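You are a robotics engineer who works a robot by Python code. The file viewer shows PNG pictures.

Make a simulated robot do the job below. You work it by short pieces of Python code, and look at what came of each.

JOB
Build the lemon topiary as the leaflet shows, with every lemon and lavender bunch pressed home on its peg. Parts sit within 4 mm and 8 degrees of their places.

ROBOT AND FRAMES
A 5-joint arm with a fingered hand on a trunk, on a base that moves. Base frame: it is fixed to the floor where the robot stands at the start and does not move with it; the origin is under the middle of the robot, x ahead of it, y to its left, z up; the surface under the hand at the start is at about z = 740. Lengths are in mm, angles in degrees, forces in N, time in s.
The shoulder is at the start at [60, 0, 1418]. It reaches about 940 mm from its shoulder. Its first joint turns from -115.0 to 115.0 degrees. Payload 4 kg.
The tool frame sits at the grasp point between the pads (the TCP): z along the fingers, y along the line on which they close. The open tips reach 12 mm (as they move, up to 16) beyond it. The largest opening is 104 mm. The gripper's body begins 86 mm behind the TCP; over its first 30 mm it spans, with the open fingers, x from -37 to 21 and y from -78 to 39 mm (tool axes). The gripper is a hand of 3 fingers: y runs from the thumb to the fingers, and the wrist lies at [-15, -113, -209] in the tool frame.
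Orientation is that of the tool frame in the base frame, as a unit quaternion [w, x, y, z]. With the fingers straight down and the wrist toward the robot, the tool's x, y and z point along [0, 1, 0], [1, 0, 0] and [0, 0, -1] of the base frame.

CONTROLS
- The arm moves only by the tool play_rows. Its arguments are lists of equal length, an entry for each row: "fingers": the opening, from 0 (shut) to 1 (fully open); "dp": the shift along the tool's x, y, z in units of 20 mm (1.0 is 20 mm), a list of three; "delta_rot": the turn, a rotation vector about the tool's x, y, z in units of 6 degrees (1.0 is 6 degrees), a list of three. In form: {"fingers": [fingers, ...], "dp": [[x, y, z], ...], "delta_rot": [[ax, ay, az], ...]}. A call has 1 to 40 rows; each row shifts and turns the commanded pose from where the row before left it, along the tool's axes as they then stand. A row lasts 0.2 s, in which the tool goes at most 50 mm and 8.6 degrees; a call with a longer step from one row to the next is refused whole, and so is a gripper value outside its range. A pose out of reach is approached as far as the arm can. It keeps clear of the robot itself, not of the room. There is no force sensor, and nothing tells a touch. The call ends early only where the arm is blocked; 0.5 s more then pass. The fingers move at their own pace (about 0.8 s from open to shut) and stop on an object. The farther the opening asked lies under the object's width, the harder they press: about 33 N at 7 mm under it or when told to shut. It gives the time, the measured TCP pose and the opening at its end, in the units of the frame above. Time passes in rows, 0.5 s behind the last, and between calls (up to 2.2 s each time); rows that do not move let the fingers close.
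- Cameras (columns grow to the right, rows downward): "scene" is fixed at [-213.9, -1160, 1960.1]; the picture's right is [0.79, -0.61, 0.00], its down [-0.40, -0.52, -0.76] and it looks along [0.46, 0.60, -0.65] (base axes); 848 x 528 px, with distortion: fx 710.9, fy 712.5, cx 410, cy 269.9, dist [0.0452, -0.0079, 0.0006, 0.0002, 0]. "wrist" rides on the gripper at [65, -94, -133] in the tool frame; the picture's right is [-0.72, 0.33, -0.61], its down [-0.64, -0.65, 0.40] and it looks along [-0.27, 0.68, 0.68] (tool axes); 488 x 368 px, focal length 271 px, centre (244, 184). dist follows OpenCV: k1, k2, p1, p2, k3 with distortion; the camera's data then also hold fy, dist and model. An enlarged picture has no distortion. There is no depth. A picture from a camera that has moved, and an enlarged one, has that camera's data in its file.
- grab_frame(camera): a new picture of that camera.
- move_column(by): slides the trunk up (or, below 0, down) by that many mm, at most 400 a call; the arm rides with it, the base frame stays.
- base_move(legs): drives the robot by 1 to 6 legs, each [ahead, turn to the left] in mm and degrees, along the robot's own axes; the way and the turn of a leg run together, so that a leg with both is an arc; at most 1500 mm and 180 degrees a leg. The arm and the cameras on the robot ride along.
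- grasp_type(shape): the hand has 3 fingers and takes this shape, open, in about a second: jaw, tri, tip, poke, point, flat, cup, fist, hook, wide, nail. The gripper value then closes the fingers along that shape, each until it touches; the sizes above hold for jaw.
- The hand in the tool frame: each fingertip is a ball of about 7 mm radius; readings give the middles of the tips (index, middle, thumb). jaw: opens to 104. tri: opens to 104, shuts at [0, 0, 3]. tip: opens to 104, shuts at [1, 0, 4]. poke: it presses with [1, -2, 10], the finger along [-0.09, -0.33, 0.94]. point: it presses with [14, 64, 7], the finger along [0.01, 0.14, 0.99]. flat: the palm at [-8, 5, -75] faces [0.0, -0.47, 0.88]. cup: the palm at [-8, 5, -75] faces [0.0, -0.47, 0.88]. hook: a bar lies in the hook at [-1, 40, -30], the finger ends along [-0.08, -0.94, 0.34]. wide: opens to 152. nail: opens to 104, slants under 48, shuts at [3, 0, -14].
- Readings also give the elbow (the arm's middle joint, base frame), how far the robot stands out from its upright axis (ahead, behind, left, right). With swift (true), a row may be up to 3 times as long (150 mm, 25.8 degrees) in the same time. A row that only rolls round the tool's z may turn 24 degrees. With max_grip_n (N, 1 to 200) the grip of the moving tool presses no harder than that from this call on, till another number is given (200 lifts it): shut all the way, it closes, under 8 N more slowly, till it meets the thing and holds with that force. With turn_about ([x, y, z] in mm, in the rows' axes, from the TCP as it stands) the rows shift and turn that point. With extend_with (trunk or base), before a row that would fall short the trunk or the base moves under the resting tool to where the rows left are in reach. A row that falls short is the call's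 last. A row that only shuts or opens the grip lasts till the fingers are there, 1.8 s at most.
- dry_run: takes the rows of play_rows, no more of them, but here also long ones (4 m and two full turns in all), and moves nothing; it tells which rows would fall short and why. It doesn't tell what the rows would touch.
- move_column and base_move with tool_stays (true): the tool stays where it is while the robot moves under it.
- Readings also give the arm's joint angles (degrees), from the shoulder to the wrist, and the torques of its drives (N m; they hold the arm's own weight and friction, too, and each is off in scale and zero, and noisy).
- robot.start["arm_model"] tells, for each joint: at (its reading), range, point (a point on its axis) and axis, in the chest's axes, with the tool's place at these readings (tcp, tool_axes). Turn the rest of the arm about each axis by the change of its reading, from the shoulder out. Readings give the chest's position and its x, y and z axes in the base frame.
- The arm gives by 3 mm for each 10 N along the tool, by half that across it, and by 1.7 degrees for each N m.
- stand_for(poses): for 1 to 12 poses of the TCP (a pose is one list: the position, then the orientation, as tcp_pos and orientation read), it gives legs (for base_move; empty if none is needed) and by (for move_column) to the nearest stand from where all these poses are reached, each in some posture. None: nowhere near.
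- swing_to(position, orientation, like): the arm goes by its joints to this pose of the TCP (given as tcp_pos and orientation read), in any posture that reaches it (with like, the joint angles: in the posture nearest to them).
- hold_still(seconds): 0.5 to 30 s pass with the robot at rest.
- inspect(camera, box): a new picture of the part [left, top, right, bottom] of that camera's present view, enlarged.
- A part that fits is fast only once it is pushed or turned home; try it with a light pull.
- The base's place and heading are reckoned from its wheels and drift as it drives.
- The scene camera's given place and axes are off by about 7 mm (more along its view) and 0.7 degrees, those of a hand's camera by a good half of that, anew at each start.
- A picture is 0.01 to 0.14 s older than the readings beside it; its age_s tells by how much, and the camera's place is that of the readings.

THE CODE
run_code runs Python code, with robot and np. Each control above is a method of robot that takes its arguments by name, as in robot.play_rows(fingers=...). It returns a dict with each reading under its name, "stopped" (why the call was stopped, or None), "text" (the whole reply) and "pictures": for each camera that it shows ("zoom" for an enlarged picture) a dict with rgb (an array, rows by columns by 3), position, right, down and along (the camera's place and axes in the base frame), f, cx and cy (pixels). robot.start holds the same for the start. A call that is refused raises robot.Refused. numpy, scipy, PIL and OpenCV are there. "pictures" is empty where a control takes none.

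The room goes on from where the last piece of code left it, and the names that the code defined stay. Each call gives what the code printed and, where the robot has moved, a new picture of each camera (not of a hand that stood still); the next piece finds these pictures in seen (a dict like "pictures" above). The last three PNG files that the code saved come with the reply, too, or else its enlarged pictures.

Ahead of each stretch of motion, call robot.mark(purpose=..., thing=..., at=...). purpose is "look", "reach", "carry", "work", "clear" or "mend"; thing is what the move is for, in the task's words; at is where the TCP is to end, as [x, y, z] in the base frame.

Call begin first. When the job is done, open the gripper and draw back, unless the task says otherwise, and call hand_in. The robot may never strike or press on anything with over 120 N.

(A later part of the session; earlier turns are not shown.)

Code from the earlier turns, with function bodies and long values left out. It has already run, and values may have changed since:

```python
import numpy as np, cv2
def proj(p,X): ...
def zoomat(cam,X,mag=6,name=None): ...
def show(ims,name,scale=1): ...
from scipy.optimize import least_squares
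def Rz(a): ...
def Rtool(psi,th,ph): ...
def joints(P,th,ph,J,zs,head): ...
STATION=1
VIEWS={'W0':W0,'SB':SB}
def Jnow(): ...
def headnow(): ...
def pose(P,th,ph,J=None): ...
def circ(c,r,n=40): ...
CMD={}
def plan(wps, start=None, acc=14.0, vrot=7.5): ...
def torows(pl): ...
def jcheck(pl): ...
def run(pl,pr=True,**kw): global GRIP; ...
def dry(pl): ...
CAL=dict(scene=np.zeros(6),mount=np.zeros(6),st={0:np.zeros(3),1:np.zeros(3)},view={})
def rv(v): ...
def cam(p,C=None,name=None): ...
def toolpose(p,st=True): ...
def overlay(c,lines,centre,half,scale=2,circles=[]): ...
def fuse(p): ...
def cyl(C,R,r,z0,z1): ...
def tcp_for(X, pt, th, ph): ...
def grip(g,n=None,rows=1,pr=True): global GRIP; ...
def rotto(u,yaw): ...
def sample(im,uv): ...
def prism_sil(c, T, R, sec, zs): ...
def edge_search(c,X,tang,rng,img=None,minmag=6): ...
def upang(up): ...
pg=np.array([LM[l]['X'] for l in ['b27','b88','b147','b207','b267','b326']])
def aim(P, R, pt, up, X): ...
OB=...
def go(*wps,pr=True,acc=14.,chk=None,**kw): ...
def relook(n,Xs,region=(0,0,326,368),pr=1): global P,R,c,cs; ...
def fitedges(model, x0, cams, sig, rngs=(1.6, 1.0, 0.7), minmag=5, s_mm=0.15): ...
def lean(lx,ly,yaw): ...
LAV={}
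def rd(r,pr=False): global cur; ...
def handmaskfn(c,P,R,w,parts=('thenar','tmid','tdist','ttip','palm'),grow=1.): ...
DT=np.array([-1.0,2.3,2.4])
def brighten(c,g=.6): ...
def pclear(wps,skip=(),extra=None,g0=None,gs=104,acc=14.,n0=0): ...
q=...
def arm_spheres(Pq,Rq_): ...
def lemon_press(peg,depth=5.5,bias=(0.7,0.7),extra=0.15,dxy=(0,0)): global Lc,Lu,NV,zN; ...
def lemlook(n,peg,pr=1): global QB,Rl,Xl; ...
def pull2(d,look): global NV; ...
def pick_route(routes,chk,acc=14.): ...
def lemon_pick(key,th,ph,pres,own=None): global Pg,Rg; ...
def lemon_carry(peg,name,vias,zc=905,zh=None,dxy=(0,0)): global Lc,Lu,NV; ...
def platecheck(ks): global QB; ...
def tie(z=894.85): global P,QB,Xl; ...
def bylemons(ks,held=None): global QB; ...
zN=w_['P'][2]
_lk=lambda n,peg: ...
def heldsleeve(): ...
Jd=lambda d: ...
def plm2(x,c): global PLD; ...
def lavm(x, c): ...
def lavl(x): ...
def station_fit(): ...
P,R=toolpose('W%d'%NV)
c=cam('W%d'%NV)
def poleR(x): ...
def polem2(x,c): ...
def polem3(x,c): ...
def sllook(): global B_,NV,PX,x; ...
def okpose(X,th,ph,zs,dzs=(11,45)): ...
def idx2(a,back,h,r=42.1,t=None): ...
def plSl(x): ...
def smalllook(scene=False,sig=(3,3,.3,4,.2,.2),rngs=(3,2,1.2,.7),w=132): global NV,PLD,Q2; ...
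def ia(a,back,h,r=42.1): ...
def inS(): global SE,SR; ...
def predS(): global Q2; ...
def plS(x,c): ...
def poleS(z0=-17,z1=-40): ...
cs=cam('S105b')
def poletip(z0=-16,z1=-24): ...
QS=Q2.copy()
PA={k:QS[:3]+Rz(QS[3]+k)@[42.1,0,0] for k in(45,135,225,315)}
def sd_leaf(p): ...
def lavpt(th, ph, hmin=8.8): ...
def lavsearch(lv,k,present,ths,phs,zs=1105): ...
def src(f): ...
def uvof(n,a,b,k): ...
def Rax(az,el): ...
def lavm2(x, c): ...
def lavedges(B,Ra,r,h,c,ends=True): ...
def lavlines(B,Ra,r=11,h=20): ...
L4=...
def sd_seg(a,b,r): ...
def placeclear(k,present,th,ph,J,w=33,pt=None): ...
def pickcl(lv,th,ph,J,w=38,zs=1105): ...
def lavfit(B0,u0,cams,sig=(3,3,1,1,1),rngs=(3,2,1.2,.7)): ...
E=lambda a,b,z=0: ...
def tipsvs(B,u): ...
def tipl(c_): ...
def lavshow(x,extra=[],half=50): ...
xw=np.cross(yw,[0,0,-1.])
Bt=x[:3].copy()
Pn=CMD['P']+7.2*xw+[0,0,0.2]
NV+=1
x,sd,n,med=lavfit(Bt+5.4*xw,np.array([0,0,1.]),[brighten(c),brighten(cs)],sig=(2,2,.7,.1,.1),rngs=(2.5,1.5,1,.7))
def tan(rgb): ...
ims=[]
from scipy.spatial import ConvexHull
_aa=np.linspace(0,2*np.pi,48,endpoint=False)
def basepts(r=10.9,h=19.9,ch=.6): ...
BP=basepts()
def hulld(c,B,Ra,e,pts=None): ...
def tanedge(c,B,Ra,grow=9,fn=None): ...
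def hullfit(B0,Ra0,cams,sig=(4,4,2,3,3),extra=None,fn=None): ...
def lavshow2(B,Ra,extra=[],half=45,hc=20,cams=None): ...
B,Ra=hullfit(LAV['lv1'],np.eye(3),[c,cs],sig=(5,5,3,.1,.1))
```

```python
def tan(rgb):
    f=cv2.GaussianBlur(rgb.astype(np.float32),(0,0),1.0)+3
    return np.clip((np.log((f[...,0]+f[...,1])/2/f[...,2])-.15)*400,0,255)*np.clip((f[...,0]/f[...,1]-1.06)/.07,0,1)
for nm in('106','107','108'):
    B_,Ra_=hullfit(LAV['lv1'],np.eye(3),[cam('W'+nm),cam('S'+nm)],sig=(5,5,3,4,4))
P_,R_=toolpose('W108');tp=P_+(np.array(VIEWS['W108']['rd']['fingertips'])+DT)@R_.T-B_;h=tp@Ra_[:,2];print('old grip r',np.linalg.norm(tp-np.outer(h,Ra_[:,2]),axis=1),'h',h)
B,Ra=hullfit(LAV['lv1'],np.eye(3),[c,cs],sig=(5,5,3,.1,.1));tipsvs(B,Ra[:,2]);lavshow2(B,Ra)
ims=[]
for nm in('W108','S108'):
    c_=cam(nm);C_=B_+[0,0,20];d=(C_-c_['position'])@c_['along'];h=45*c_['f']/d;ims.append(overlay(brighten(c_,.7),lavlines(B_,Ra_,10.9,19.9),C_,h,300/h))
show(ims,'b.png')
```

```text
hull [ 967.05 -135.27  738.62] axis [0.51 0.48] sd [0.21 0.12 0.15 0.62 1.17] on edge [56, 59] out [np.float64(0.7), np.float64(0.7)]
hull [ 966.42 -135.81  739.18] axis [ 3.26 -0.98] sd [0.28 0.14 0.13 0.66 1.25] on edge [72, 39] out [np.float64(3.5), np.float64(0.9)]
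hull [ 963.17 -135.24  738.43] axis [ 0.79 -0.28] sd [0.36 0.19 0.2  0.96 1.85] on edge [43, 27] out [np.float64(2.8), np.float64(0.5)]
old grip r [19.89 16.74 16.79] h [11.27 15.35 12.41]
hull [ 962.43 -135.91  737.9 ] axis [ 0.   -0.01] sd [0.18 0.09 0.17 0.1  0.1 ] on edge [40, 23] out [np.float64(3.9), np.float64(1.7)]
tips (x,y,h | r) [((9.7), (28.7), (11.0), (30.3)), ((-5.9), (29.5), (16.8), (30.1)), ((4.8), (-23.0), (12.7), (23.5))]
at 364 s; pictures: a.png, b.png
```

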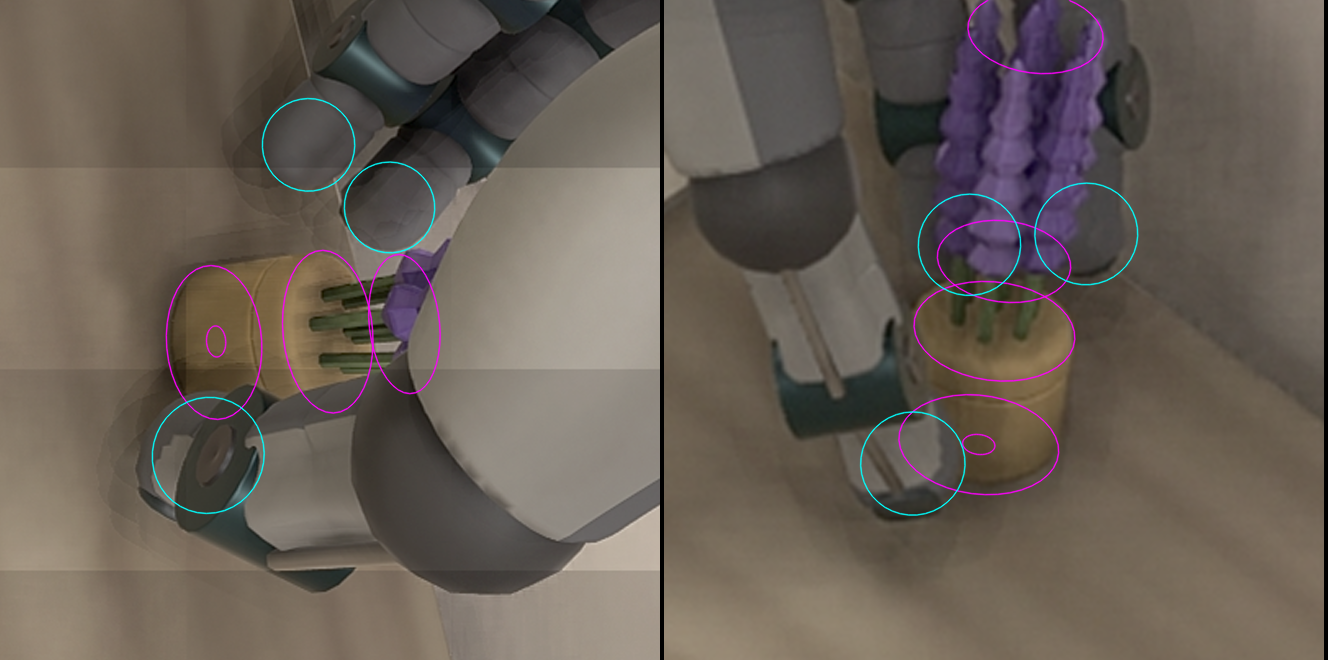

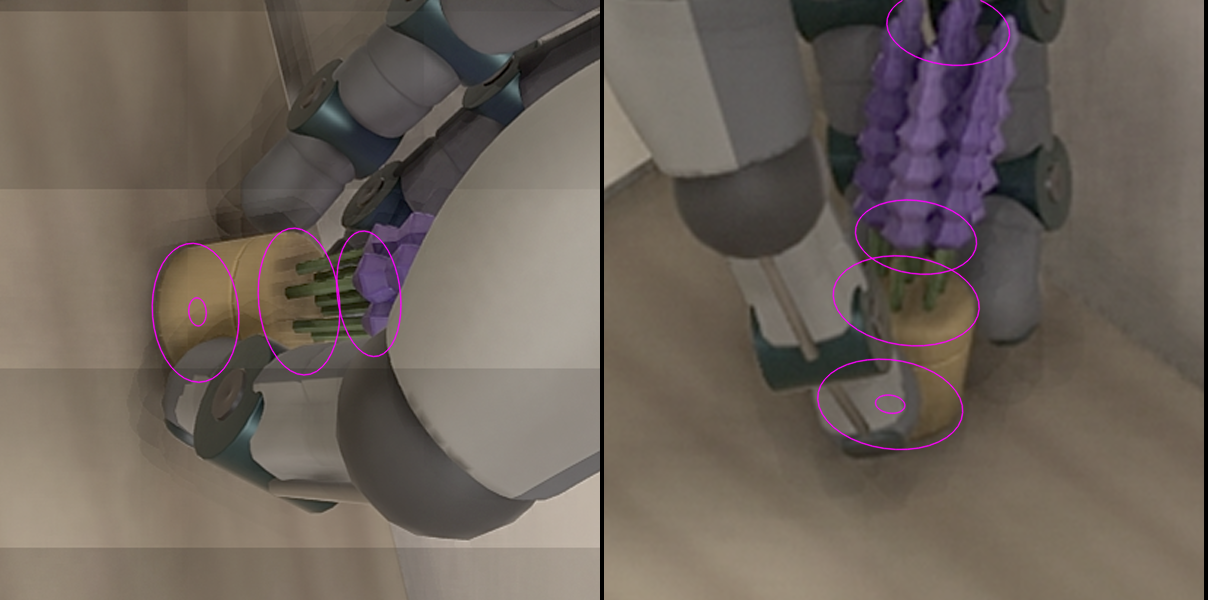

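```python
x,sd,n,med=lavfit(np.array([962.5,-135.8,739.2]),np.array([0,0,1.]),[brighten(c),brighten(cs)],sig=(1,1,.7,.1,.1),rngs=(1.2,.9,.7));print(x,sd,n,med);Bt=x[:3].copy();tipsvs(Bt,np.array([0,0,1.]))
def centre_err(B,u):
    tp=P+(np.array(cur['fingertips'])+DT)@R.T-B;h=tp@u;yw=R[:,1]-u*(R[:,1]@u);yw/=np.linalg.norm(yw);xw=np.cross(yw,-u)
    f=(tp[0]+tp[1])/2;return -(f@xw+.3)*xw-((f@yw+tp[2]@yw)/2+1.0)*yw,h
dd,h=centre_err(Bt,np.array([0,0,1.]));print(dd,h)
Pn=CMD['P']+dd
robot.mark(purpose='reach',thing='lavender bunch',at=Pn.tolist())
run([pose(Pn,CMD['th'],CMD['ph'])+(.33,CMD['th'],CMD['ph'])]*2,max_grip_n=12);grip(0,12,rows=2)
NV+=1;relook(NV,Bt+[0,0,30],region=(0,0,488,368));c['mask']=handmaskfn(c,P+R@DT,R,22,parts=('thenar','tmid','tdist','ttip','palm'))
B,Ra=hullfit(Bt,np.eye(3),[c,cs],sig=(2,2,1,3,3));tipsvs(B,Ra[:,2])
x,sd,n,med=lavfit(B,Ra[:,2],[brighten(c),brighten(cs)],sig=(1,1,1,2,2),rngs=(1.2,.9,.7));print(x,sd,n,med);B,Ra=x[:3],lean(x[3],x[4],0);tipsvs(B,Ra[:,2]);lavshow2(B,Ra)
```

```text
[ 962.   -135.87  739.32    0.01   -0.01] [0.09 0.06 0.11 0.1  0.1 ] [16, 24] 0.07
tips (x,y,h | r) [((9.5), (29.1), (9.6), (30.6)), ((-6.2), (29.8), (15.4), (30.5)), ((4.5), (-22.7), (11.2), (23.1))]
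[-2.69 -3.97 -0.  ] [ 9.57 15.36 11.24]
t 365.0 rows 2 P [ 957.24 -127.33  756.43] err [ 0.84  0.48 -0.57] ang [  9.91  47.84 -28.8 ] aerr [ 0.22 -0.15  0.15] grip 32.3 tq [-1.07, -24.62, -8.63, -0.64, 0.07] 
t 366.7 grip 15.7 [[6.3, 10.9, 2.8], [-10.9, 13.6, 3.8], [-0.7, -17.5, 3.7]] None
W110 0 marks; view None hand-cmd [ 0.55  0.49 -1.31]
hull [ 962.1  -135.56  737.62] axis [-0.94 -4.81] sd [0.36 0.21 0.18 0.92 1.49] on edge [37, 31] out [np.float64(1.5), np.float64(0.6)]
tips (x,y,h | r) [((9.8), (12.0), (10.5), (15.4)), ((-6.5), (14.9), (16.0), (16.2)), ((2.9), (-16.4), (13.3), (16.6))]
[ 960.86 -136.38  738.83    1.02   -2.37] [0.19 0.13 0.11 1.04 0.76] [17, 27] 0.15
tips (x,y,h | r) [((9.5), (12.9), (10.0), (16.0)), ((-6.9), (15.5), (15.4), (16.9)), ((2.7), (-15.5), (11.3), (15.8))]
at 367 s; pictures: scene, wrist, t.png, a.png
```

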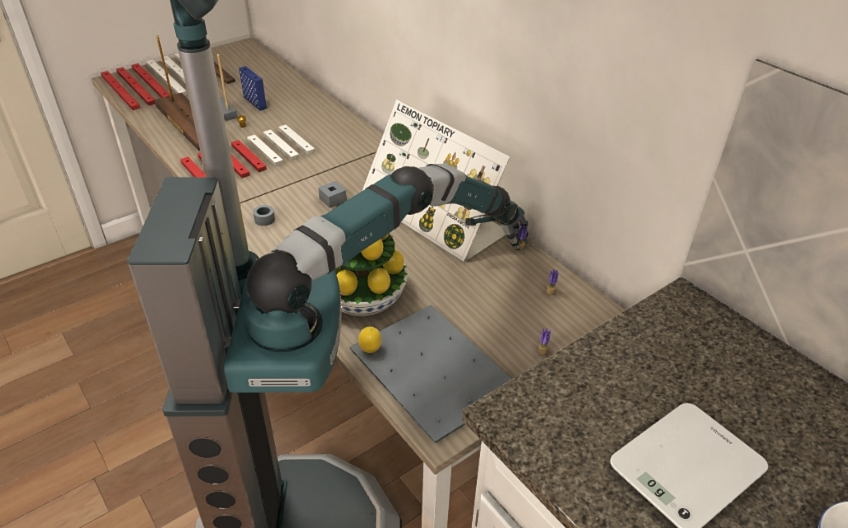

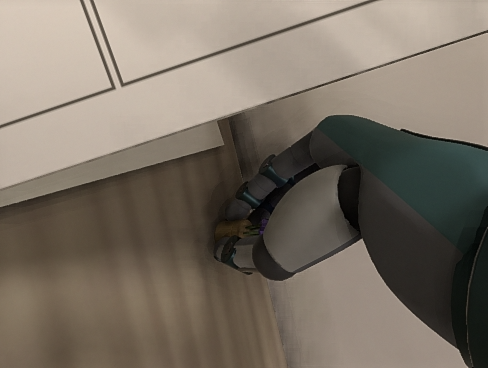

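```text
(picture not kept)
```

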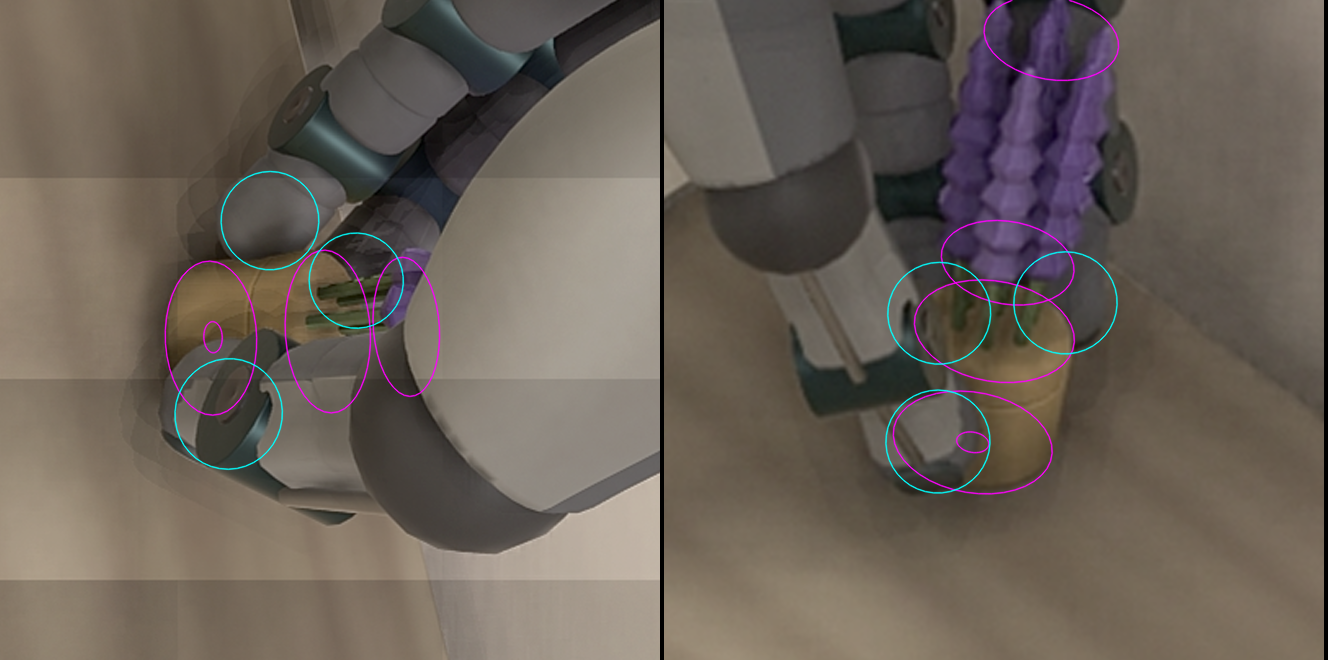

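```python
Lb=R.T@(B-P);Lu=R.T@Ra[:,2];print(Lb,Lu,upang(Lu))
def heldlav(Lb,Lu): return np.array([np.r_[Lb+Lu*h,r] for h,r in((9,13),(25,11),(40,12),(55,12),(64,11))])
del OB['lv1']
thc,phc=48.,-29.
Ph,Rh=tcp_for(PA[315]+[0,0,11+8],Lb,thc,phc)
wps=[dict(d=[-6,-5,45],b=30,v=25),dict(d=[-90,-25,130],b=80,th=thc,ph=phc),dict(P=Ph+[85,-15,62],b=60),dict(P=Ph+[0,0,34],b=22),dict(P=Ph,v=15)]
print(pclear(wps,skip=['table'],extra=heldlav(Lb,Lu),g0=.16));pl=plan(wps);print(len(pl),jcheck(pl),dry(pl))
```

```text
[ 0.01  0.18 17.82] [-0.36  0.02 -0.93] (np.float64(47.26687634093125), np.float64(-32.50112130095948))
[(10.6, 'leaflet', 'palm', 26, 153), (15.0, 'smallplate', 'held', 152, 153), (20.0, 'pole', 'itip', 152, 153), (20.5, 'wall', 'mmid', 0, 153), (23.7, 'polepeg', 'itip', 152, 153)]
19 (True, array([-67., -11.,  51.,   2., -29., 288.]), array([-45.,  76., 144.,  12., -29., 659.])) every row is in reach
at 367 s; pictures: scene, wrist
```

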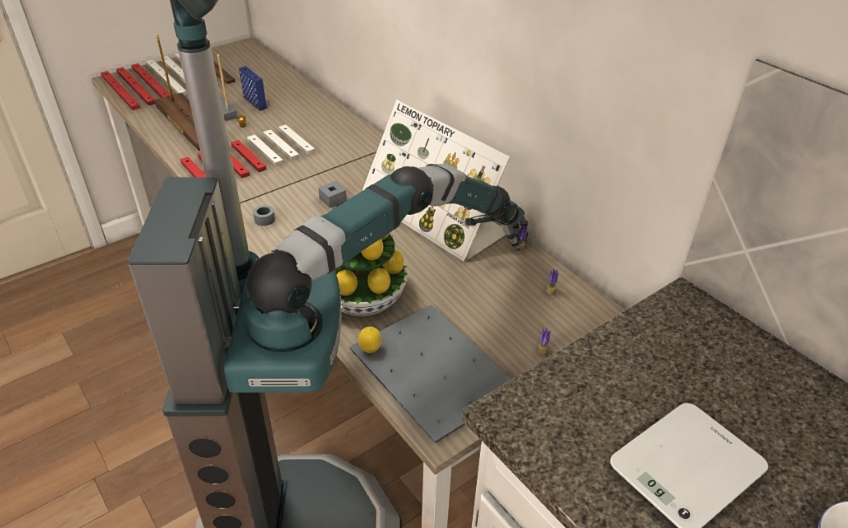

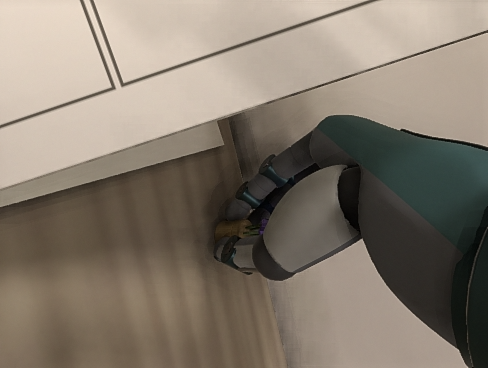

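```python
robot.mark(purpose='carry',thing='lavender bunch',at=Ph.tolist())
run(pl);print(cur['fingertips'])
NV+=1;relook(NV,PA[315]+[0,0,25],region=(0,0,488,368))
B=P+R@Lb;Ra=rotto(R@Lu,0)
lavshow2(B,Ra,extra=[(l,(255,255,0)) for l in plSl(QS)],half=55,hc=5)
```

```text
t 371.0 rows 19 P [ 534.35  -59.68 1016.61] err [ 0.42 -1.13 -0.41] ang [ 30.44  48.18 -28.71] aerr [0.04 0.18 0.29] grip 13.4 tq [-1.4, -6.75, -7.88, -0.65, 0.1] 
[[6.3, 9.3, 3.2], [-10.6, 12.7, 3.7], [-1.1, -16.3, 2.6]]
W111 15 marks; view [-0.02  0.05  0.71  0.09 -0.06 -0.  ] hand-cmd [ 0.03 -0.58  0.46]
at 371 s; pictures: scene, wrist, t.png, a.png
```

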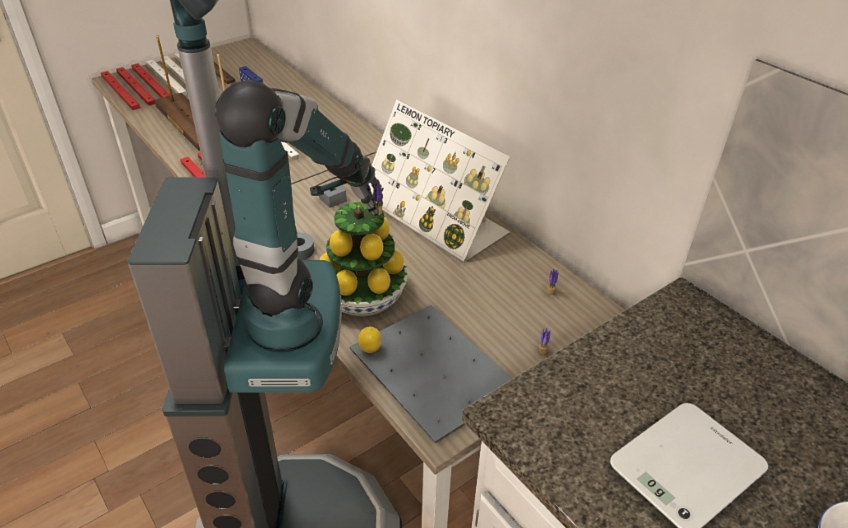

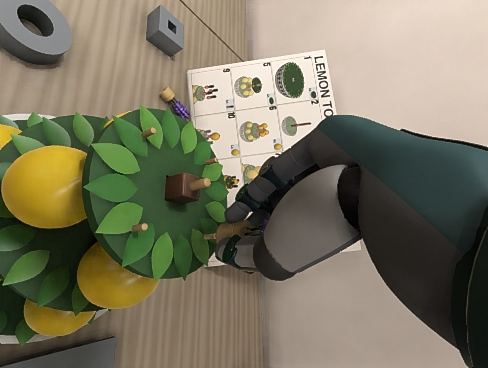

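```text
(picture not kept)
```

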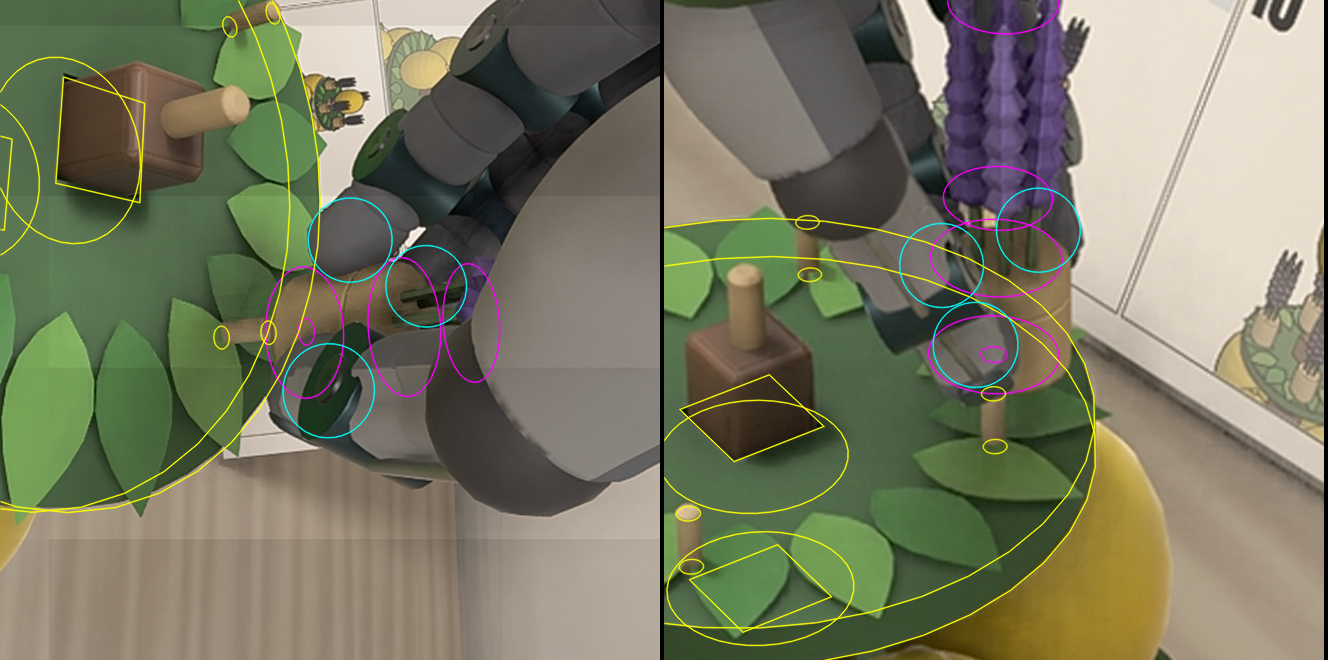

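```python
def bigzoom(X,name):
    p=zoomat('wrist',X,6);p['cam']='wrist';p['st']=STATION;p['rd']=cur;fuse(p);VIEWS[name]=p
    if 'W%d'%NV in CAL['view']: CAL['view'][name]=CAL['view']['W%d'%NV]
    return cam(name)
cz=bigzoom(B+[0,0,4],'Z%d'%NV)
def raw(cams,C_,half=25,g=.6,lines=[],sz=330):
    ims=[]
    for c_ in cams:
        d=(C_-c_['position'])@c_['along'];h=half*c_['f']/d;ims.append(overlay(brighten(c_,g),lines,C_,h,sz/h))
    return ims
show(raw([cz,cs],B+[0,0,6],28),'a.png')
```

```text
at 371 s; pictures: a.png
```

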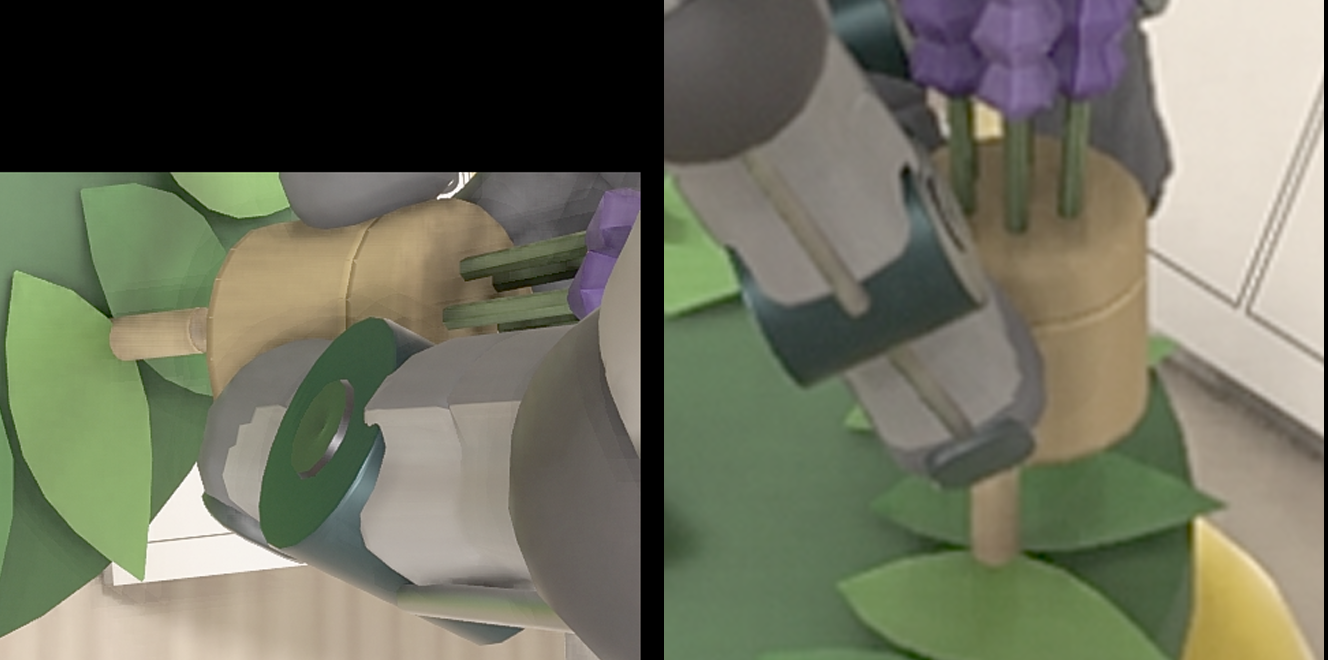

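```python
LR,LHt,HG=10.9,19.9,13.0
def lavedges2(B,Ra,c,r=None,h=None,hg=None):
    r=r or LR;h=h or LHt;hg=hg or HG
    cl=Ra.T@(c['position']-B);a0=np.arctan2(cl[1],cl[0]);da=np.arccos(r/np.hypot(*cl[:2]));A=[];T=[]
    for a in(a0+da,a0-da):
        zs=np.linspace(.1,.9,10)*h;A.append(np.c_[0*zs+r*np.cos(a),0*zs+r*np.sin(a),zs]);T.append(np.tile([0,0,1.],(10,1)))
    for z,a,rr in((.35,a0+np.linspace(-1.3,1.3,16),r-.25),(hg,a0+np.linspace(-1.2,1.2,14),r),(h-.3,a0+np.pi+np.array([-1.35,-1.2,-1.05,-.9,-.75,.75,.9,1.05,1.2,1.35]),r-.3)):
        A.append(np.c_[rr*np.cos(a),rr*np.sin(a),0*a+z]);T.append(np.c_[-np.sin(a),np.cos(a),0*a])
    return B+np.vstack(A)@Ra.T,np.vstack(T)@Ra.T
for nm,B_ in(('106',[967.3,-135.2,738.4]),('107',[966.55,-135.87,739.7])):
    m=lambda x,c:lavedges2(x[:3],np.eye(3),c,x[3],x[4],x[5])
    print(fitedges(m,np.r_[B_,10.9,19.9,13.],[brighten(cam('W'+nm)),brighten(cam('S'+nm))],np.array([1,1,1,.5,1,2.]),rngs=(1.5,1,.6),minmag=3))
m=lambda x,c:lavedges2(x[:3],Rax(x[3],x[4]),c,x[5],x[6],x[7])
print(fitedges(m,np.r_[L4[:5],10.9,19.9,13.],[brighten(cam(n)) for n in('W76','W92','W95','W97','W105')],np.array([1,1,1,2,2,.5,1,2.]),rngs=(1.5,1,.6),minmag=3))
```

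```text
(array([ 967.17, -135.31,  738.29,   10.85,   20.38,   13.79]), array([0.07, 0.04, 0.1 , 0.04, 0.19, 0.11]), [60, 59], np.float64(0.11705664950516853))
(array([ 966.46, -135.95,  740.34,   10.82,   19.23,   13.86]), array([0.07, 0.03, 0.1 , 0.03, 0.14, 0.09]), [60, 53], np.float64(0.06916593916579616))
(array([676.99, 236.35, 750.13, -27.46,   0.21,  10.79,  18.1 ,  13.31]), array([0.16, 0.09, 0.15, 0.39, 0.42, 0.03, 0.2 , 0.06]), [56, 60, 59, 58, 60], np.float64(0.12371265373468461))
at 371 s; pictures: none, as the robot has not moved
```

```python
LR,LHt,HG=10.83,19.7,13.8
def purple(rgb):
    f=cv2.GaussianBlur(rgb.astype(np.float32),(0,0),1.0)+3;return np.log(f[...,2]/f[...,1])
def flowermid(c,B,Ra,hs=np.linspace(38,62,9)):
    # lateral offsets (mm) of the purple band's two borders from the axis
    pu=purple(c['rgb'])[...,None];u=Ra[:,2];out=[]
    for h in hs:
        X=B+u*h;n=np.cross(u,X-c['position']);n/=np.linalg.norm(n);s=np.arange(-17,17.01,.2)
        v=np.mean([sample(pu,proj(c,X+u*k+s[:,None]*n)[None])[0,:,0] for k in(-1.5,0,1.5)],0)>.22
        if v.any():
            a,b=s[v][0],s[v][-1]
            if 15<b-a<23: out.append((X+n*(a+b)/2,n,b-a))
    return out
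def heldfit(B0,Ra0,cams,sig=(2,2,2,4,4),rngs=(2,1.3,.9,.6),fl=True,parts=('thenar','tmid','tdist','ttip','palm','itip','idist'),sparts=('tmid','tdist','ttip'),hand_=True):
    x=np.zeros(5);pz=lambda x:(B0+x[:3],rv(Ra0@[x[3],x[4],0])@Ra0);cb=[brighten(c_) for c_ in cams];w=cur['grip_width']
    for c_ in cb:
        c_['_tan']=tan(c_['rgb'])*1.6
        if hand_: c_['mask']=handmaskfn(c_,P+R@DT,R,max(w,12),parts=parts if np.linalg.norm(c_['position']-B0)<600 else sparts,grow=.3)
    for rng in rngs:
        B,Ra=pz(x);E=[];F=[]
        for c_,c0 in zip(cb,cams):
            X,T=lavedges2(B,Ra,c_);px=c_['f']/((B-c_['position'])@c_['along']);e,n,ok=edge_search(c_,X,T,max(2,rng*px),minmag=3)
            if 'mask' in c_: ok&=c_['mask'](e)
            t=np.maximum(*[sample(c_['_tan'][...,None],(e+k*n*px*.9)[None])[0,:,0] for k in(1,-1)]);ok&=t>70
            E.append((c_,e,n/px,ok))
            if fl and np.linalg.norm(c_['position']-B0)>600: F+=flowermid(c0,B,Ra)
        def res(x):
            B,Ra=pz(x);u=Ra[:,2]
            return np.concatenate([((proj(c_,lavedges2(B,Ra,c_)[0])-e)*n).sum(1)[ok]/.15 for c_,e,n,ok in E]+[[((X-B)-u*((X-B)@u))@n/.5 for X,n,_ in F],x/np.array(sig)])
        s=least_squares(res,x,loss='cauchy');x=s.x
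    B,Ra=pz(x);print('held',B,'axis',np.degrees(Ra[:2,2]),'sd',np.sqrt(np.diag(np.linalg.inv(s.jac.T@s.jac))),[int(e[3].sum()) for e in E],len(F),'med',round(np.median(np.abs(s.fun))*.15,2))
    global EE;EE=E
    return B,Ra
def heldshow(B,Ra,cams,half=30,hc=8,extra=[]):
    ims=[]
    for c_,(cb,e,n,ok) in zip(cams,EE):
        C_=B+Ra[:,2]*hc;d=(C_-c_['position'])@c_['along'];h=half*c_['f']/d
        im=overlay(brighten(c_,.7),cyl(B,Ra,LR,0,LHt)+[B+circ([0,0,0],2.2)@Ra.T,[B,B+72*Ra[:,2]]]+extra,C_,h,330/h)
        for q in (e[ok]-(proj(c_,C_)-h))*330/h: cv2.circle(im,tuple(np.int32(q)),2,(0,255,0),-1)
        ims.append(im)
    show(ims,'a.png')
def platefit(cams,sig=(1.5,1.5,.7,2,.5,.5),rngs=(1.5,1,.7),drop=()):
    global QS,PA
    cb=[brighten(c_) for c_ in cams]
    for c_ in cb: c_['mask']=handmaskfn(c_,P+R@DT,R,max(cur['grip_width'],12),parts=('thenar','tmid','tdist','ttip','palm','itip','idist','imid','mtip','mdist','mmid'))
    q,sd,n,med=fitedges(plS,QS,cb,np.array(sig,float),rngs=rngs);print('plate',q,sd,n,round(med,2));return q
def pegs_of(q): Rr=lean(q[4],q[5],q[3]);return {a:q[:3]+Rr@Rz(a)@[42.1,0,0] for a in(45,135,225,315)}
def pegfit(pg,cams,zs=(2.5,8)):
    def pm(q,c): X=np.vstack(prism_sil(c,np.r_[q,pg[2]],np.eye(3),circ([0,0,0],2.0)[:,:2],np.linspace(*zs,6)));return X,np.tile([0,0,1.],(len(X),1))
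    q,sd,n,med=fitedges(pm,pg[:2],[brighten(c_) for c_ in cams],np.array([2,2.]),rngs=(1.2,.8,.6),minmag=3);print('peg',q,sd,n,round(med,2));return np.r_[q,pg[2]]
B1,Ra1=heldfit(B+[1.5,-.5,.7],Ra,[c,cs]);tipsvs(B1,Ra1[:,2])
q=platefit([c,cs]);print(pegs_of(q)[315]);pg=pegfit(PA[315],[c,cs],zs=(2.5,7))
heldshow(B1,Ra1,[c,cs],extra=[(l,(255,255,0)) for l in cyl(pg,np.eye(3),2,0,11)])
```

```text
Traceback (most recent call last):
  File "code228", line 51, in <module>
    B1,Ra1=heldfit(B+[1.5,-.5,.7],Ra,[c,cs]);tipsvs(B1,Ra1[:,2])
           ~~~~~~~^^^^^^^^^^^^^^^^^^^^^^^^^^
  File "code228", line 24, in heldfit
    t=np.maximum(*[sample(c_['_tan'][...,None],(e+k*n*px*.9)[None])[0,:,0] for k in(1,-1)]);ok&=t>70
                   ~~~~~~~~~~~~~~~~~~~~~~~~~~~~~~~~~~~~~~~~~~~~~~~~^^^^^^^
IndexError: too many indices for array: array is 2-dimensional, but 3 were indexed
at 371 s; pictures: none, as the robot has not moved
```

```python
_sample0=sample
def sample(im,uv):
    r_=_sample0(im,uv)
    return r_[...,None] if im.ndim==3 and im.shape[2]==1 else r_
B1,Ra1=heldfit(B+[1.5,-.5,.7],Ra,[c,cs]);tipsvs(B1,Ra1[:,2])
q=platefit([c,cs]);print(pegs_of(q)[315]);pg=pegfit(PA[315],[c,cs],zs=(2.5,7))
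heldshow(B1,Ra1,[c,cs],extra=[(l,(255,255,0)) for l in cyl(pg,np.eye(3),2,0,11)])
```

```text
held [ 540.54  -66.91 1000.03] axis [4.04 3.14] sd [0.14 0.17 0.13 0.6  0.5 ] [28, 28] 9 med 0.11
tips (x,y,h | r) [((11.2), (11.2), (11.4), (15.8)), ((-4.8), (14.0), (17.1), (14.8)), ((4.5), (-14.6), (11.8), (15.3))]
plate [511.45 -32.56 980.68  -2.57  -0.11  -0.05] [0.04 0.03 0.06 0.05 0.08 0.07] [84, 74] 0.08
[539.86 -63.63 980.7 ]
peg [539.68 -63.7 ] [0.09 0.05] [12, 12] 0.04
at 371 s; pictures: a.png
```

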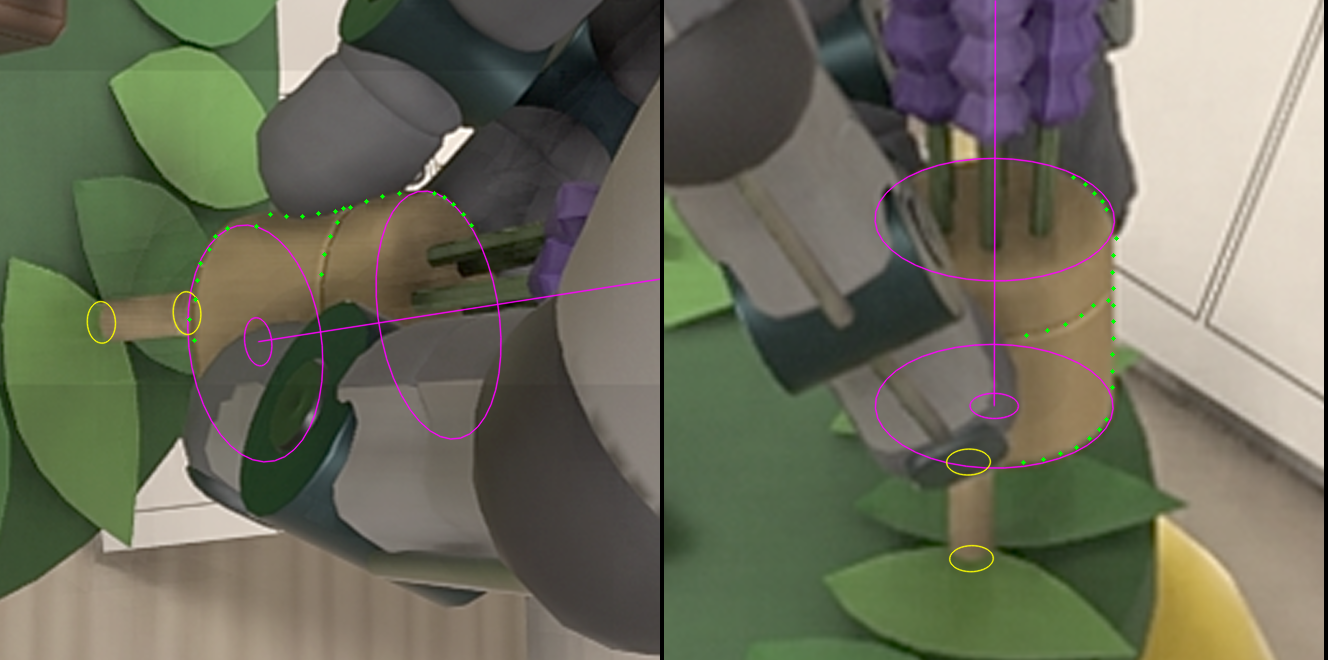

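```python
Lb=R.T@(B1-P);Lu=R.T@Ra1[:,2];print(Lb,Lu,upang(Lu));pg[2]=980.8
w_=aim(P,R,Lb,Lu,pg);print(w_,CMD)
for zs in(1105.6,1080,1065):
    print(zs,[joints(w_['P']+[0,0,dz],w_['th'],w_['ph'],Jnow(),zs,headnow()).round(1).tolist() for dz in(-8,14)])
pl=plan([dict(w_,P=w_['P']+[0,0,14],v=4),dict(P=w_['P']-[0,0,7],v=5)]);print(robot.dry_run(**torows(pl))['text'][:400])
```

```text
[-1.75 -0.74 19.  ] [-0.34  0.11 -0.93] (np.float64(42.96228164867368), np.float64(-27.764415329630157))
{'P': array([531.86, -56.26, 997.57]), 'th': np.float64(42.91534277151608), 'ph': np.float64(-28.068969532795066)} {'P': array([ 533.92,  -58.55, 1017.02]), 'th': np.float64(48.0), 'ph': np.float64(-29.0), 'R': array([[-0.75,  0.6 ,  0.27],
       [ 0.57,  0.8 , -0.18],
       [-0.32,  0.02, -0.95]])}
1105.6 [[-67.2, -4.1, 149.2, -12.2, -28.1, 257.7], [-67.2, -8.0, 147.9, -7.1, -28.1, 264.7]]
1080 [[-67.2, -8.5, 147.7, -6.3, -28.1, 266.0], [-67.2, -11.9, 146.1, -1.3, -28.1, 274.8]]
1065 [[-67.2, -10.9, 146.7, -2.9, -28.1, 271.9], [-67.2, -14.0, 144.9, 2.0, -28.1, 281.7]]
would fall short: row 7, 9 (row 7: joint 3 at its end (1 is at the shoulder); short by 5.0 mm and 1.0 degrees; the last pose is in reach with the trunk moved by -50.0 mm; with extend_with the robot looks for a place from which the rows are in reach)
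fingertips at the last pose, as now bent (base frame): [[534.0, -46.0, 987.0], [549.0, -53.0, 992.0], [524.0, -70.0, 986.0]]
at 371 s; pictures: scene, wrist
```

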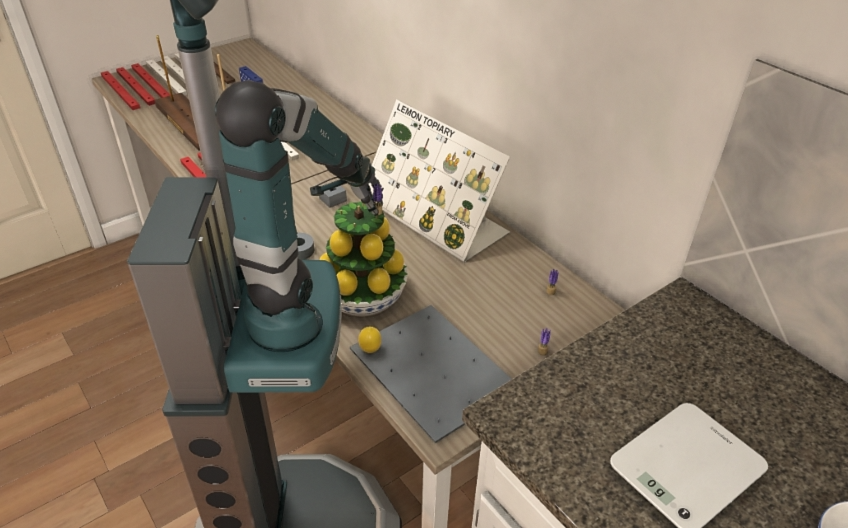

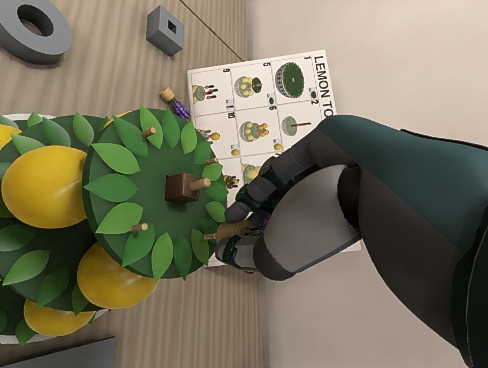

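```python
print([(j.get('at'),j.get('range')) for j in (robot.start['arm_model']['joints'] if 'joints' in robot.start['arm_model'] else [])] or robot.start['arm_model'])
def upof(th,ph): return Rtool(0,th,ph).T@[0,0,1]
for t_ in(44,44.5,45,45.5,46):
    w_=aim(P,R,Lb,upof(t_,-27.8),pg);pl=plan([dict(w_,P=w_['P']+[0,0,14],v=4),dict(P=w_['P']-[0,0,7],v=5)])
    print(t_,w_['P'],joints(w_['P']-[0,0,7],w_['th'],w_['ph'],Jnow(),1105.6,headnow()).round(1),robot.dry_run(**torows(pl))['text'][:110].split('\n')[0])
print(cur['joint angles'],joints(CMD['P'],CMD['th'],CMD['ph'],Jnow(),cur['chest position'][2],headnow()).round(1))
```

```text
{'at': [-2.16, 96.54, 0.0, 133.39, 0.0, -115.17, 3.12], 'range': [[-112.0, 112.0], [-18.0, 155.0], [0.0, 0.0], [2.0, 147.0], [0.0, 0.0], [-115.0, 115.0], [-172.0, 172.0]], 'point': [[60.0, -0.1, -99.9], [60.0, -0.1, 0.1], [161.0, 3.7, -11.5], [392.6, 12.5, -75.7], [329.9, 10.1, -177.4], [145.5, 3.1, -332.6], [209.0, 5.5, -361.9]], 'axis': [[0.0, 0.0001, -1.0], [-0.0378, 0.9993, 0.0001], [0.0, 0.0, 0.0], [-0.0378, 0.9993, 0.0001], [0.0, 0.0, 0.0], [-0.0378, 0.9993, 0.0001], [0.9074, 0.0343, -0.4188]], 'slides': [False, False, False, False, False, False, False], 'tcp': [344.0, 27.7, -462.4], 'tool_axes': [[-0.0149, 0.9987, 0.0495], [0.8815, -0.0103, 0.4721], [0.4719, 0.0507, -0.8802]]}
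44 [532.12 -56.09 997.64] [-67.2  -4.2 148.4 -10.3 -28.1 262.3] would fall short: row 7 (row 7: joint 3 at its end (1 is at the shoulder); short by 5.0 mm and 0.0 degrees; th
44.5 [532.25 -56.02 997.67] [-67.2  -4.1 148.   -9.4 -28.1 264.4] would fall short: row 7 (row 7: joint 3 at its end (1 is at the shoulder); short by 6.0 mm and 0.0 degrees; th
45 [532.38 -55.94 997.7 ] [-67.2  -4.  147.6  -8.6 -28.1 266.5] would fall short: row 8 (row 8: joint 3 at its end (1 is at the shoulder); short by 5.0 mm and 0.0 degrees; th
45.5 [532.51 -55.86 997.73] [-67.2  -3.9 147.2  -7.8 -28.1 268.7] every row is in reach
46 [532.64 -55.78 997.76] [-67.2  -3.9 146.9  -7.  -28.1 270.8] every row is in reach
[-66.9, -7.5, 0.0, 143.5, 0.0, 2.1, -28.6] [-66.8  -7.6 143.8   1.8 -29.  287.8]
at 371 s; pictures: scene, wrist
```

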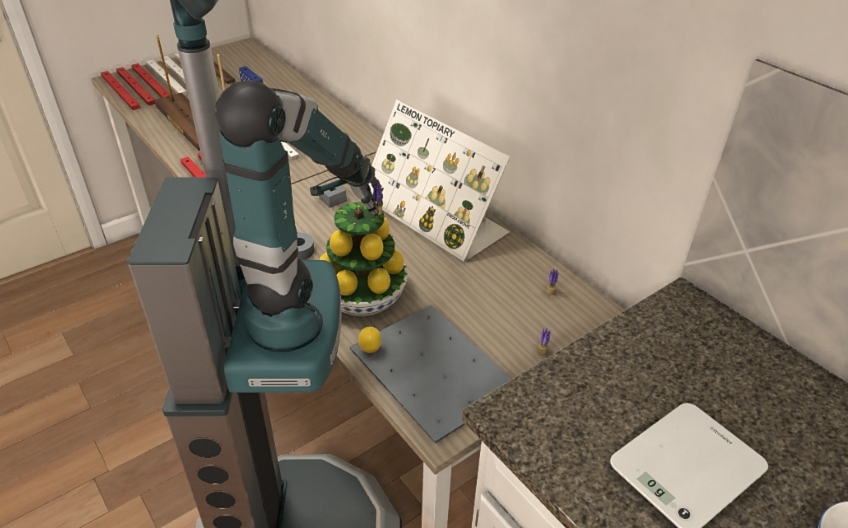

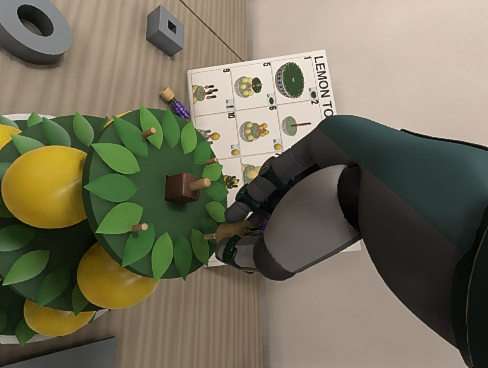

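```python
def jcheck(pl):
    Jt=np.array([joints(P,t,f,Jnow(),cur['chest position'][2],headnow()) for P,R,g,t,f in pl])
    lo=np.array([-110,-17,6,-115.3,-170,200]);hi=np.array([110,153,147.4,114,170,694])
    return bool(np.all(Jt>=lo)&np.all(Jt<=hi)),Jt.min(0).round(),Jt.max(0).round()
def lavlook(k,peg=True,zs=(2.,6.),half=30,**kw):
    global NV,B1,Ra1,Lb,Lu,pg,QS
    NV+=1;relook(NV,PA[k]+[0,0,25],region=(0,0,488,368))
    B1,Ra1=heldfit(P+R@Lb,rotto(R@Lu,0),[c,cs],**kw);tipsvs(B1,Ra1[:,2]);Lb=R.T@(B1-P);Lu=R.T@Ra1[:,2]
    QS=platefit([c,cs]);pg=pegs_of(QS)[k]
    if peg: pg=pegfit(pg,[c,cs],zs=zs)
    Rr=lean(QS[4],QS[5],0);print('base-peg',Rr.T@(B1-pg),'tilt vs plate',np.degrees((Rr.T@Ra1[:,2])[:2]),'in tool',Lb,np.round(upang(Lu),1),'grip',cur['grip_width'])
    heldshow(B1,Ra1,[c,cs],half=half,extra=[(l,(255,255,0)) for l in cyl(pg,Rr,2,0,11)])
w_=aim(P,R,Lb,upof(45.5,-27.8),pg)
robot.mark(purpose='carry',thing='lavender bunch',at=(w_['P']+[0,0,13]).tolist())
go(dict(w_,P=w_['P']+[0,0,13],v=4),acc=8);lavlook(315,zs=(1.5,4.5))
```

```text
t 372.2 rows 4 P [ 532.66  -55.63 1010.73] err [ 0.15  0.23 -0.  ] ang [ 30.71  45.44 -28.12] aerr [-0.03 -0.01 -0.01] grip 12.9 tq [-0.86, -5.73, -7.4, -0.87, 0.08] 
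W112 12 marks; view [-0.5  -0.26  0.47  0.05 -0.03  0.02] hand-cmd [ 0.86 -0.29  0.64]
held [539.95 -63.63 994.  ] axis [2.52 2.03] sd [0.16 0.2  0.11 0.57 0.47] [27, 29] 9 med 0.08
tips (x,y,h | r) [((10.9), (11.4), (11.6), (15.8)), ((-5.9), (15.4), (17.7), (16.5)), ((4.2), (-14.4), (11.6), (15.0))]
plate [511.66 -32.31 980.56  -2.57  -0.15  -0.15] [0.05 0.04 0.07 0.05 0.09 0.07] [79, 70] 0.08
peg [539.79 -63.54] [0.1  0.06] [12, 12] 0.07
base-peg [ 0.2  -0.06 13.45] tilt vs plate [2.67 2.18] in tool [-1.48 -1.12 18.89] [ 42.2 -27.4] grip 12.9
at 372 s; pictures: scene, wrist, t.png, a.png
```

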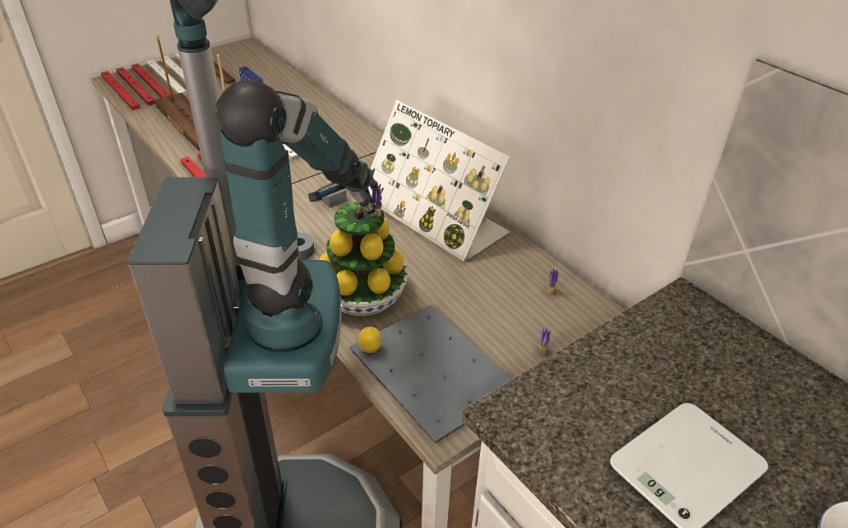

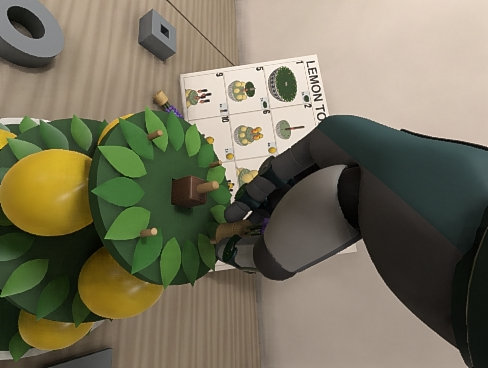

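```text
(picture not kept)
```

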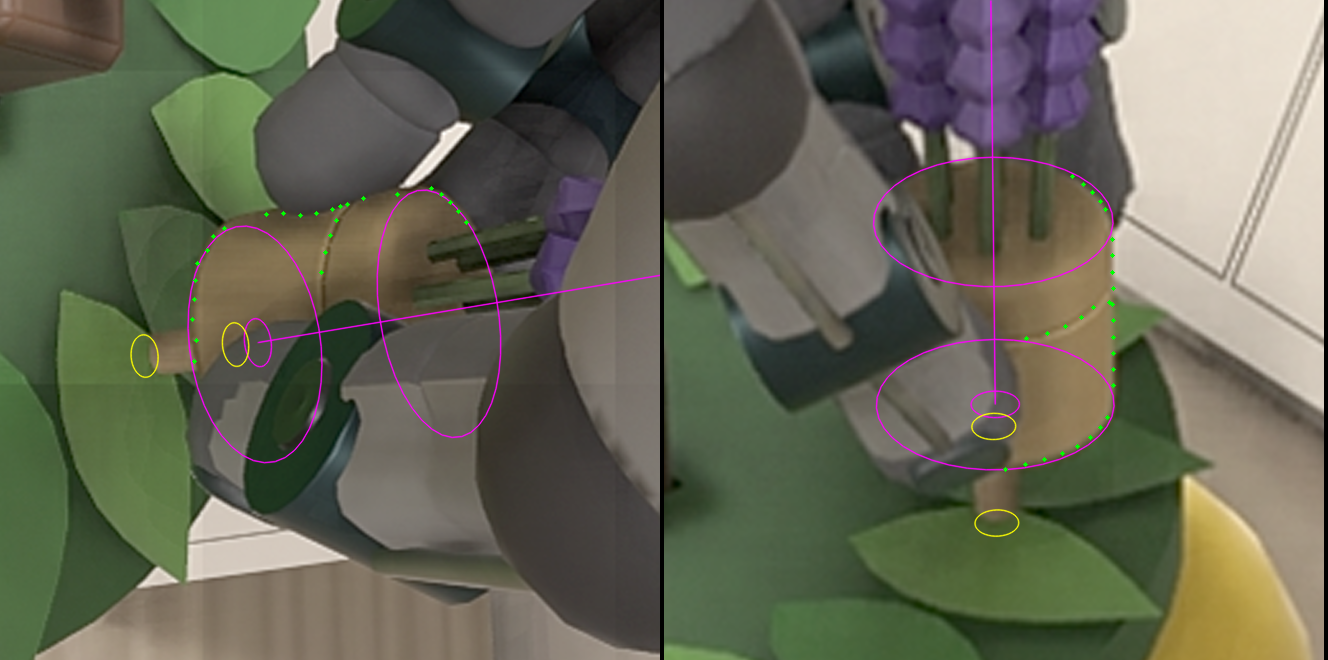

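```python
def lavpress(k,depth=5.5,up_=None,shift=(0,0),back=.15):
    global zN
    tq0=np.array(cur['joint torques'])
    w_=aim(P,R,Lb,Lu if up_ is None else up_,pg);zN=w_['P'][2];h=CMD['P'][2]-zN;S_=np.r_[shift,0]
    robot.mark(purpose='work',thing='lavender bunch',at=w_['P'].tolist())
    pl=plan([dict(w_,P=w_['P']+[0,0,h-.7],v=2.5,b=.3),dict(P=w_['P']+[0,0,8],v=3,b=1),dict(P=w_['P']+S_+[0,0,2],v=4,b=1),dict(P=w_['P']+S_+[0,0,-depth],v=4)],acc=8)
    pl+=[pl[-1]]+[pose(w_['P']+S_+[0,0,z],w_['th'],w_['ph'])+(0,w_['th'],w_['ph']) for z in(-depth/2,back-.9,back)]
    tx=dry(pl);assert tx.startswith('every'),tx
    run(pl);print('dtq',(np.array(cur['joint torques'])-tq0)[[0,1,3,5]]);lavlook(k,peg=False)
lavpress(315,up_=upof(45.4,-27.6),shift=(-.4,-.3))
```

```text
t 374.7 rows 11 P [532.46 -56.6  998.4 ] err [ 0.44 -0.49  0.93] ang [ 30.77  45.58 -27.7 ] aerr [ 0.08  0.14 -0.06] grip 12.7 tq [-0.64, -6.5, -7.42, -0.86, 0.08] 
dtq [ 0.22 -0.77 -0.02  0.01]
W113 12 marks; view [-0.36  0.2   0.36  0.06 -0.02  0.04] hand-cmd [0.58 0.28 0.68]
held [540.04 -62.77 981.51] axis [-0.47 -0.53] sd [0.14 0.17 0.1  0.58 0.5 ] [27, 28] 9 med 0.1
tips (x,y,h | r) [((10.3), (11.1), (9.5), (15.1)), ((-5.6), (15.6), (15.7), (16.6)), ((4.5), (-14.6), (11.9), (15.2))]
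plate [511.54 -31.49 980.78  -2.21  -0.11  -0.2 ] [0.06 0.05 0.07 0.05 0.1  0.08] [68, 64] 0.06
base-peg [-0.1  -0.38  0.78] tilt vs plate [-0.36 -0.34] in tool [-2.24 -0.1  18.4 ] [ 46.2 -27.9] grip 12.7
at 375 s; pictures: scene, wrist, t.png, a.png
```

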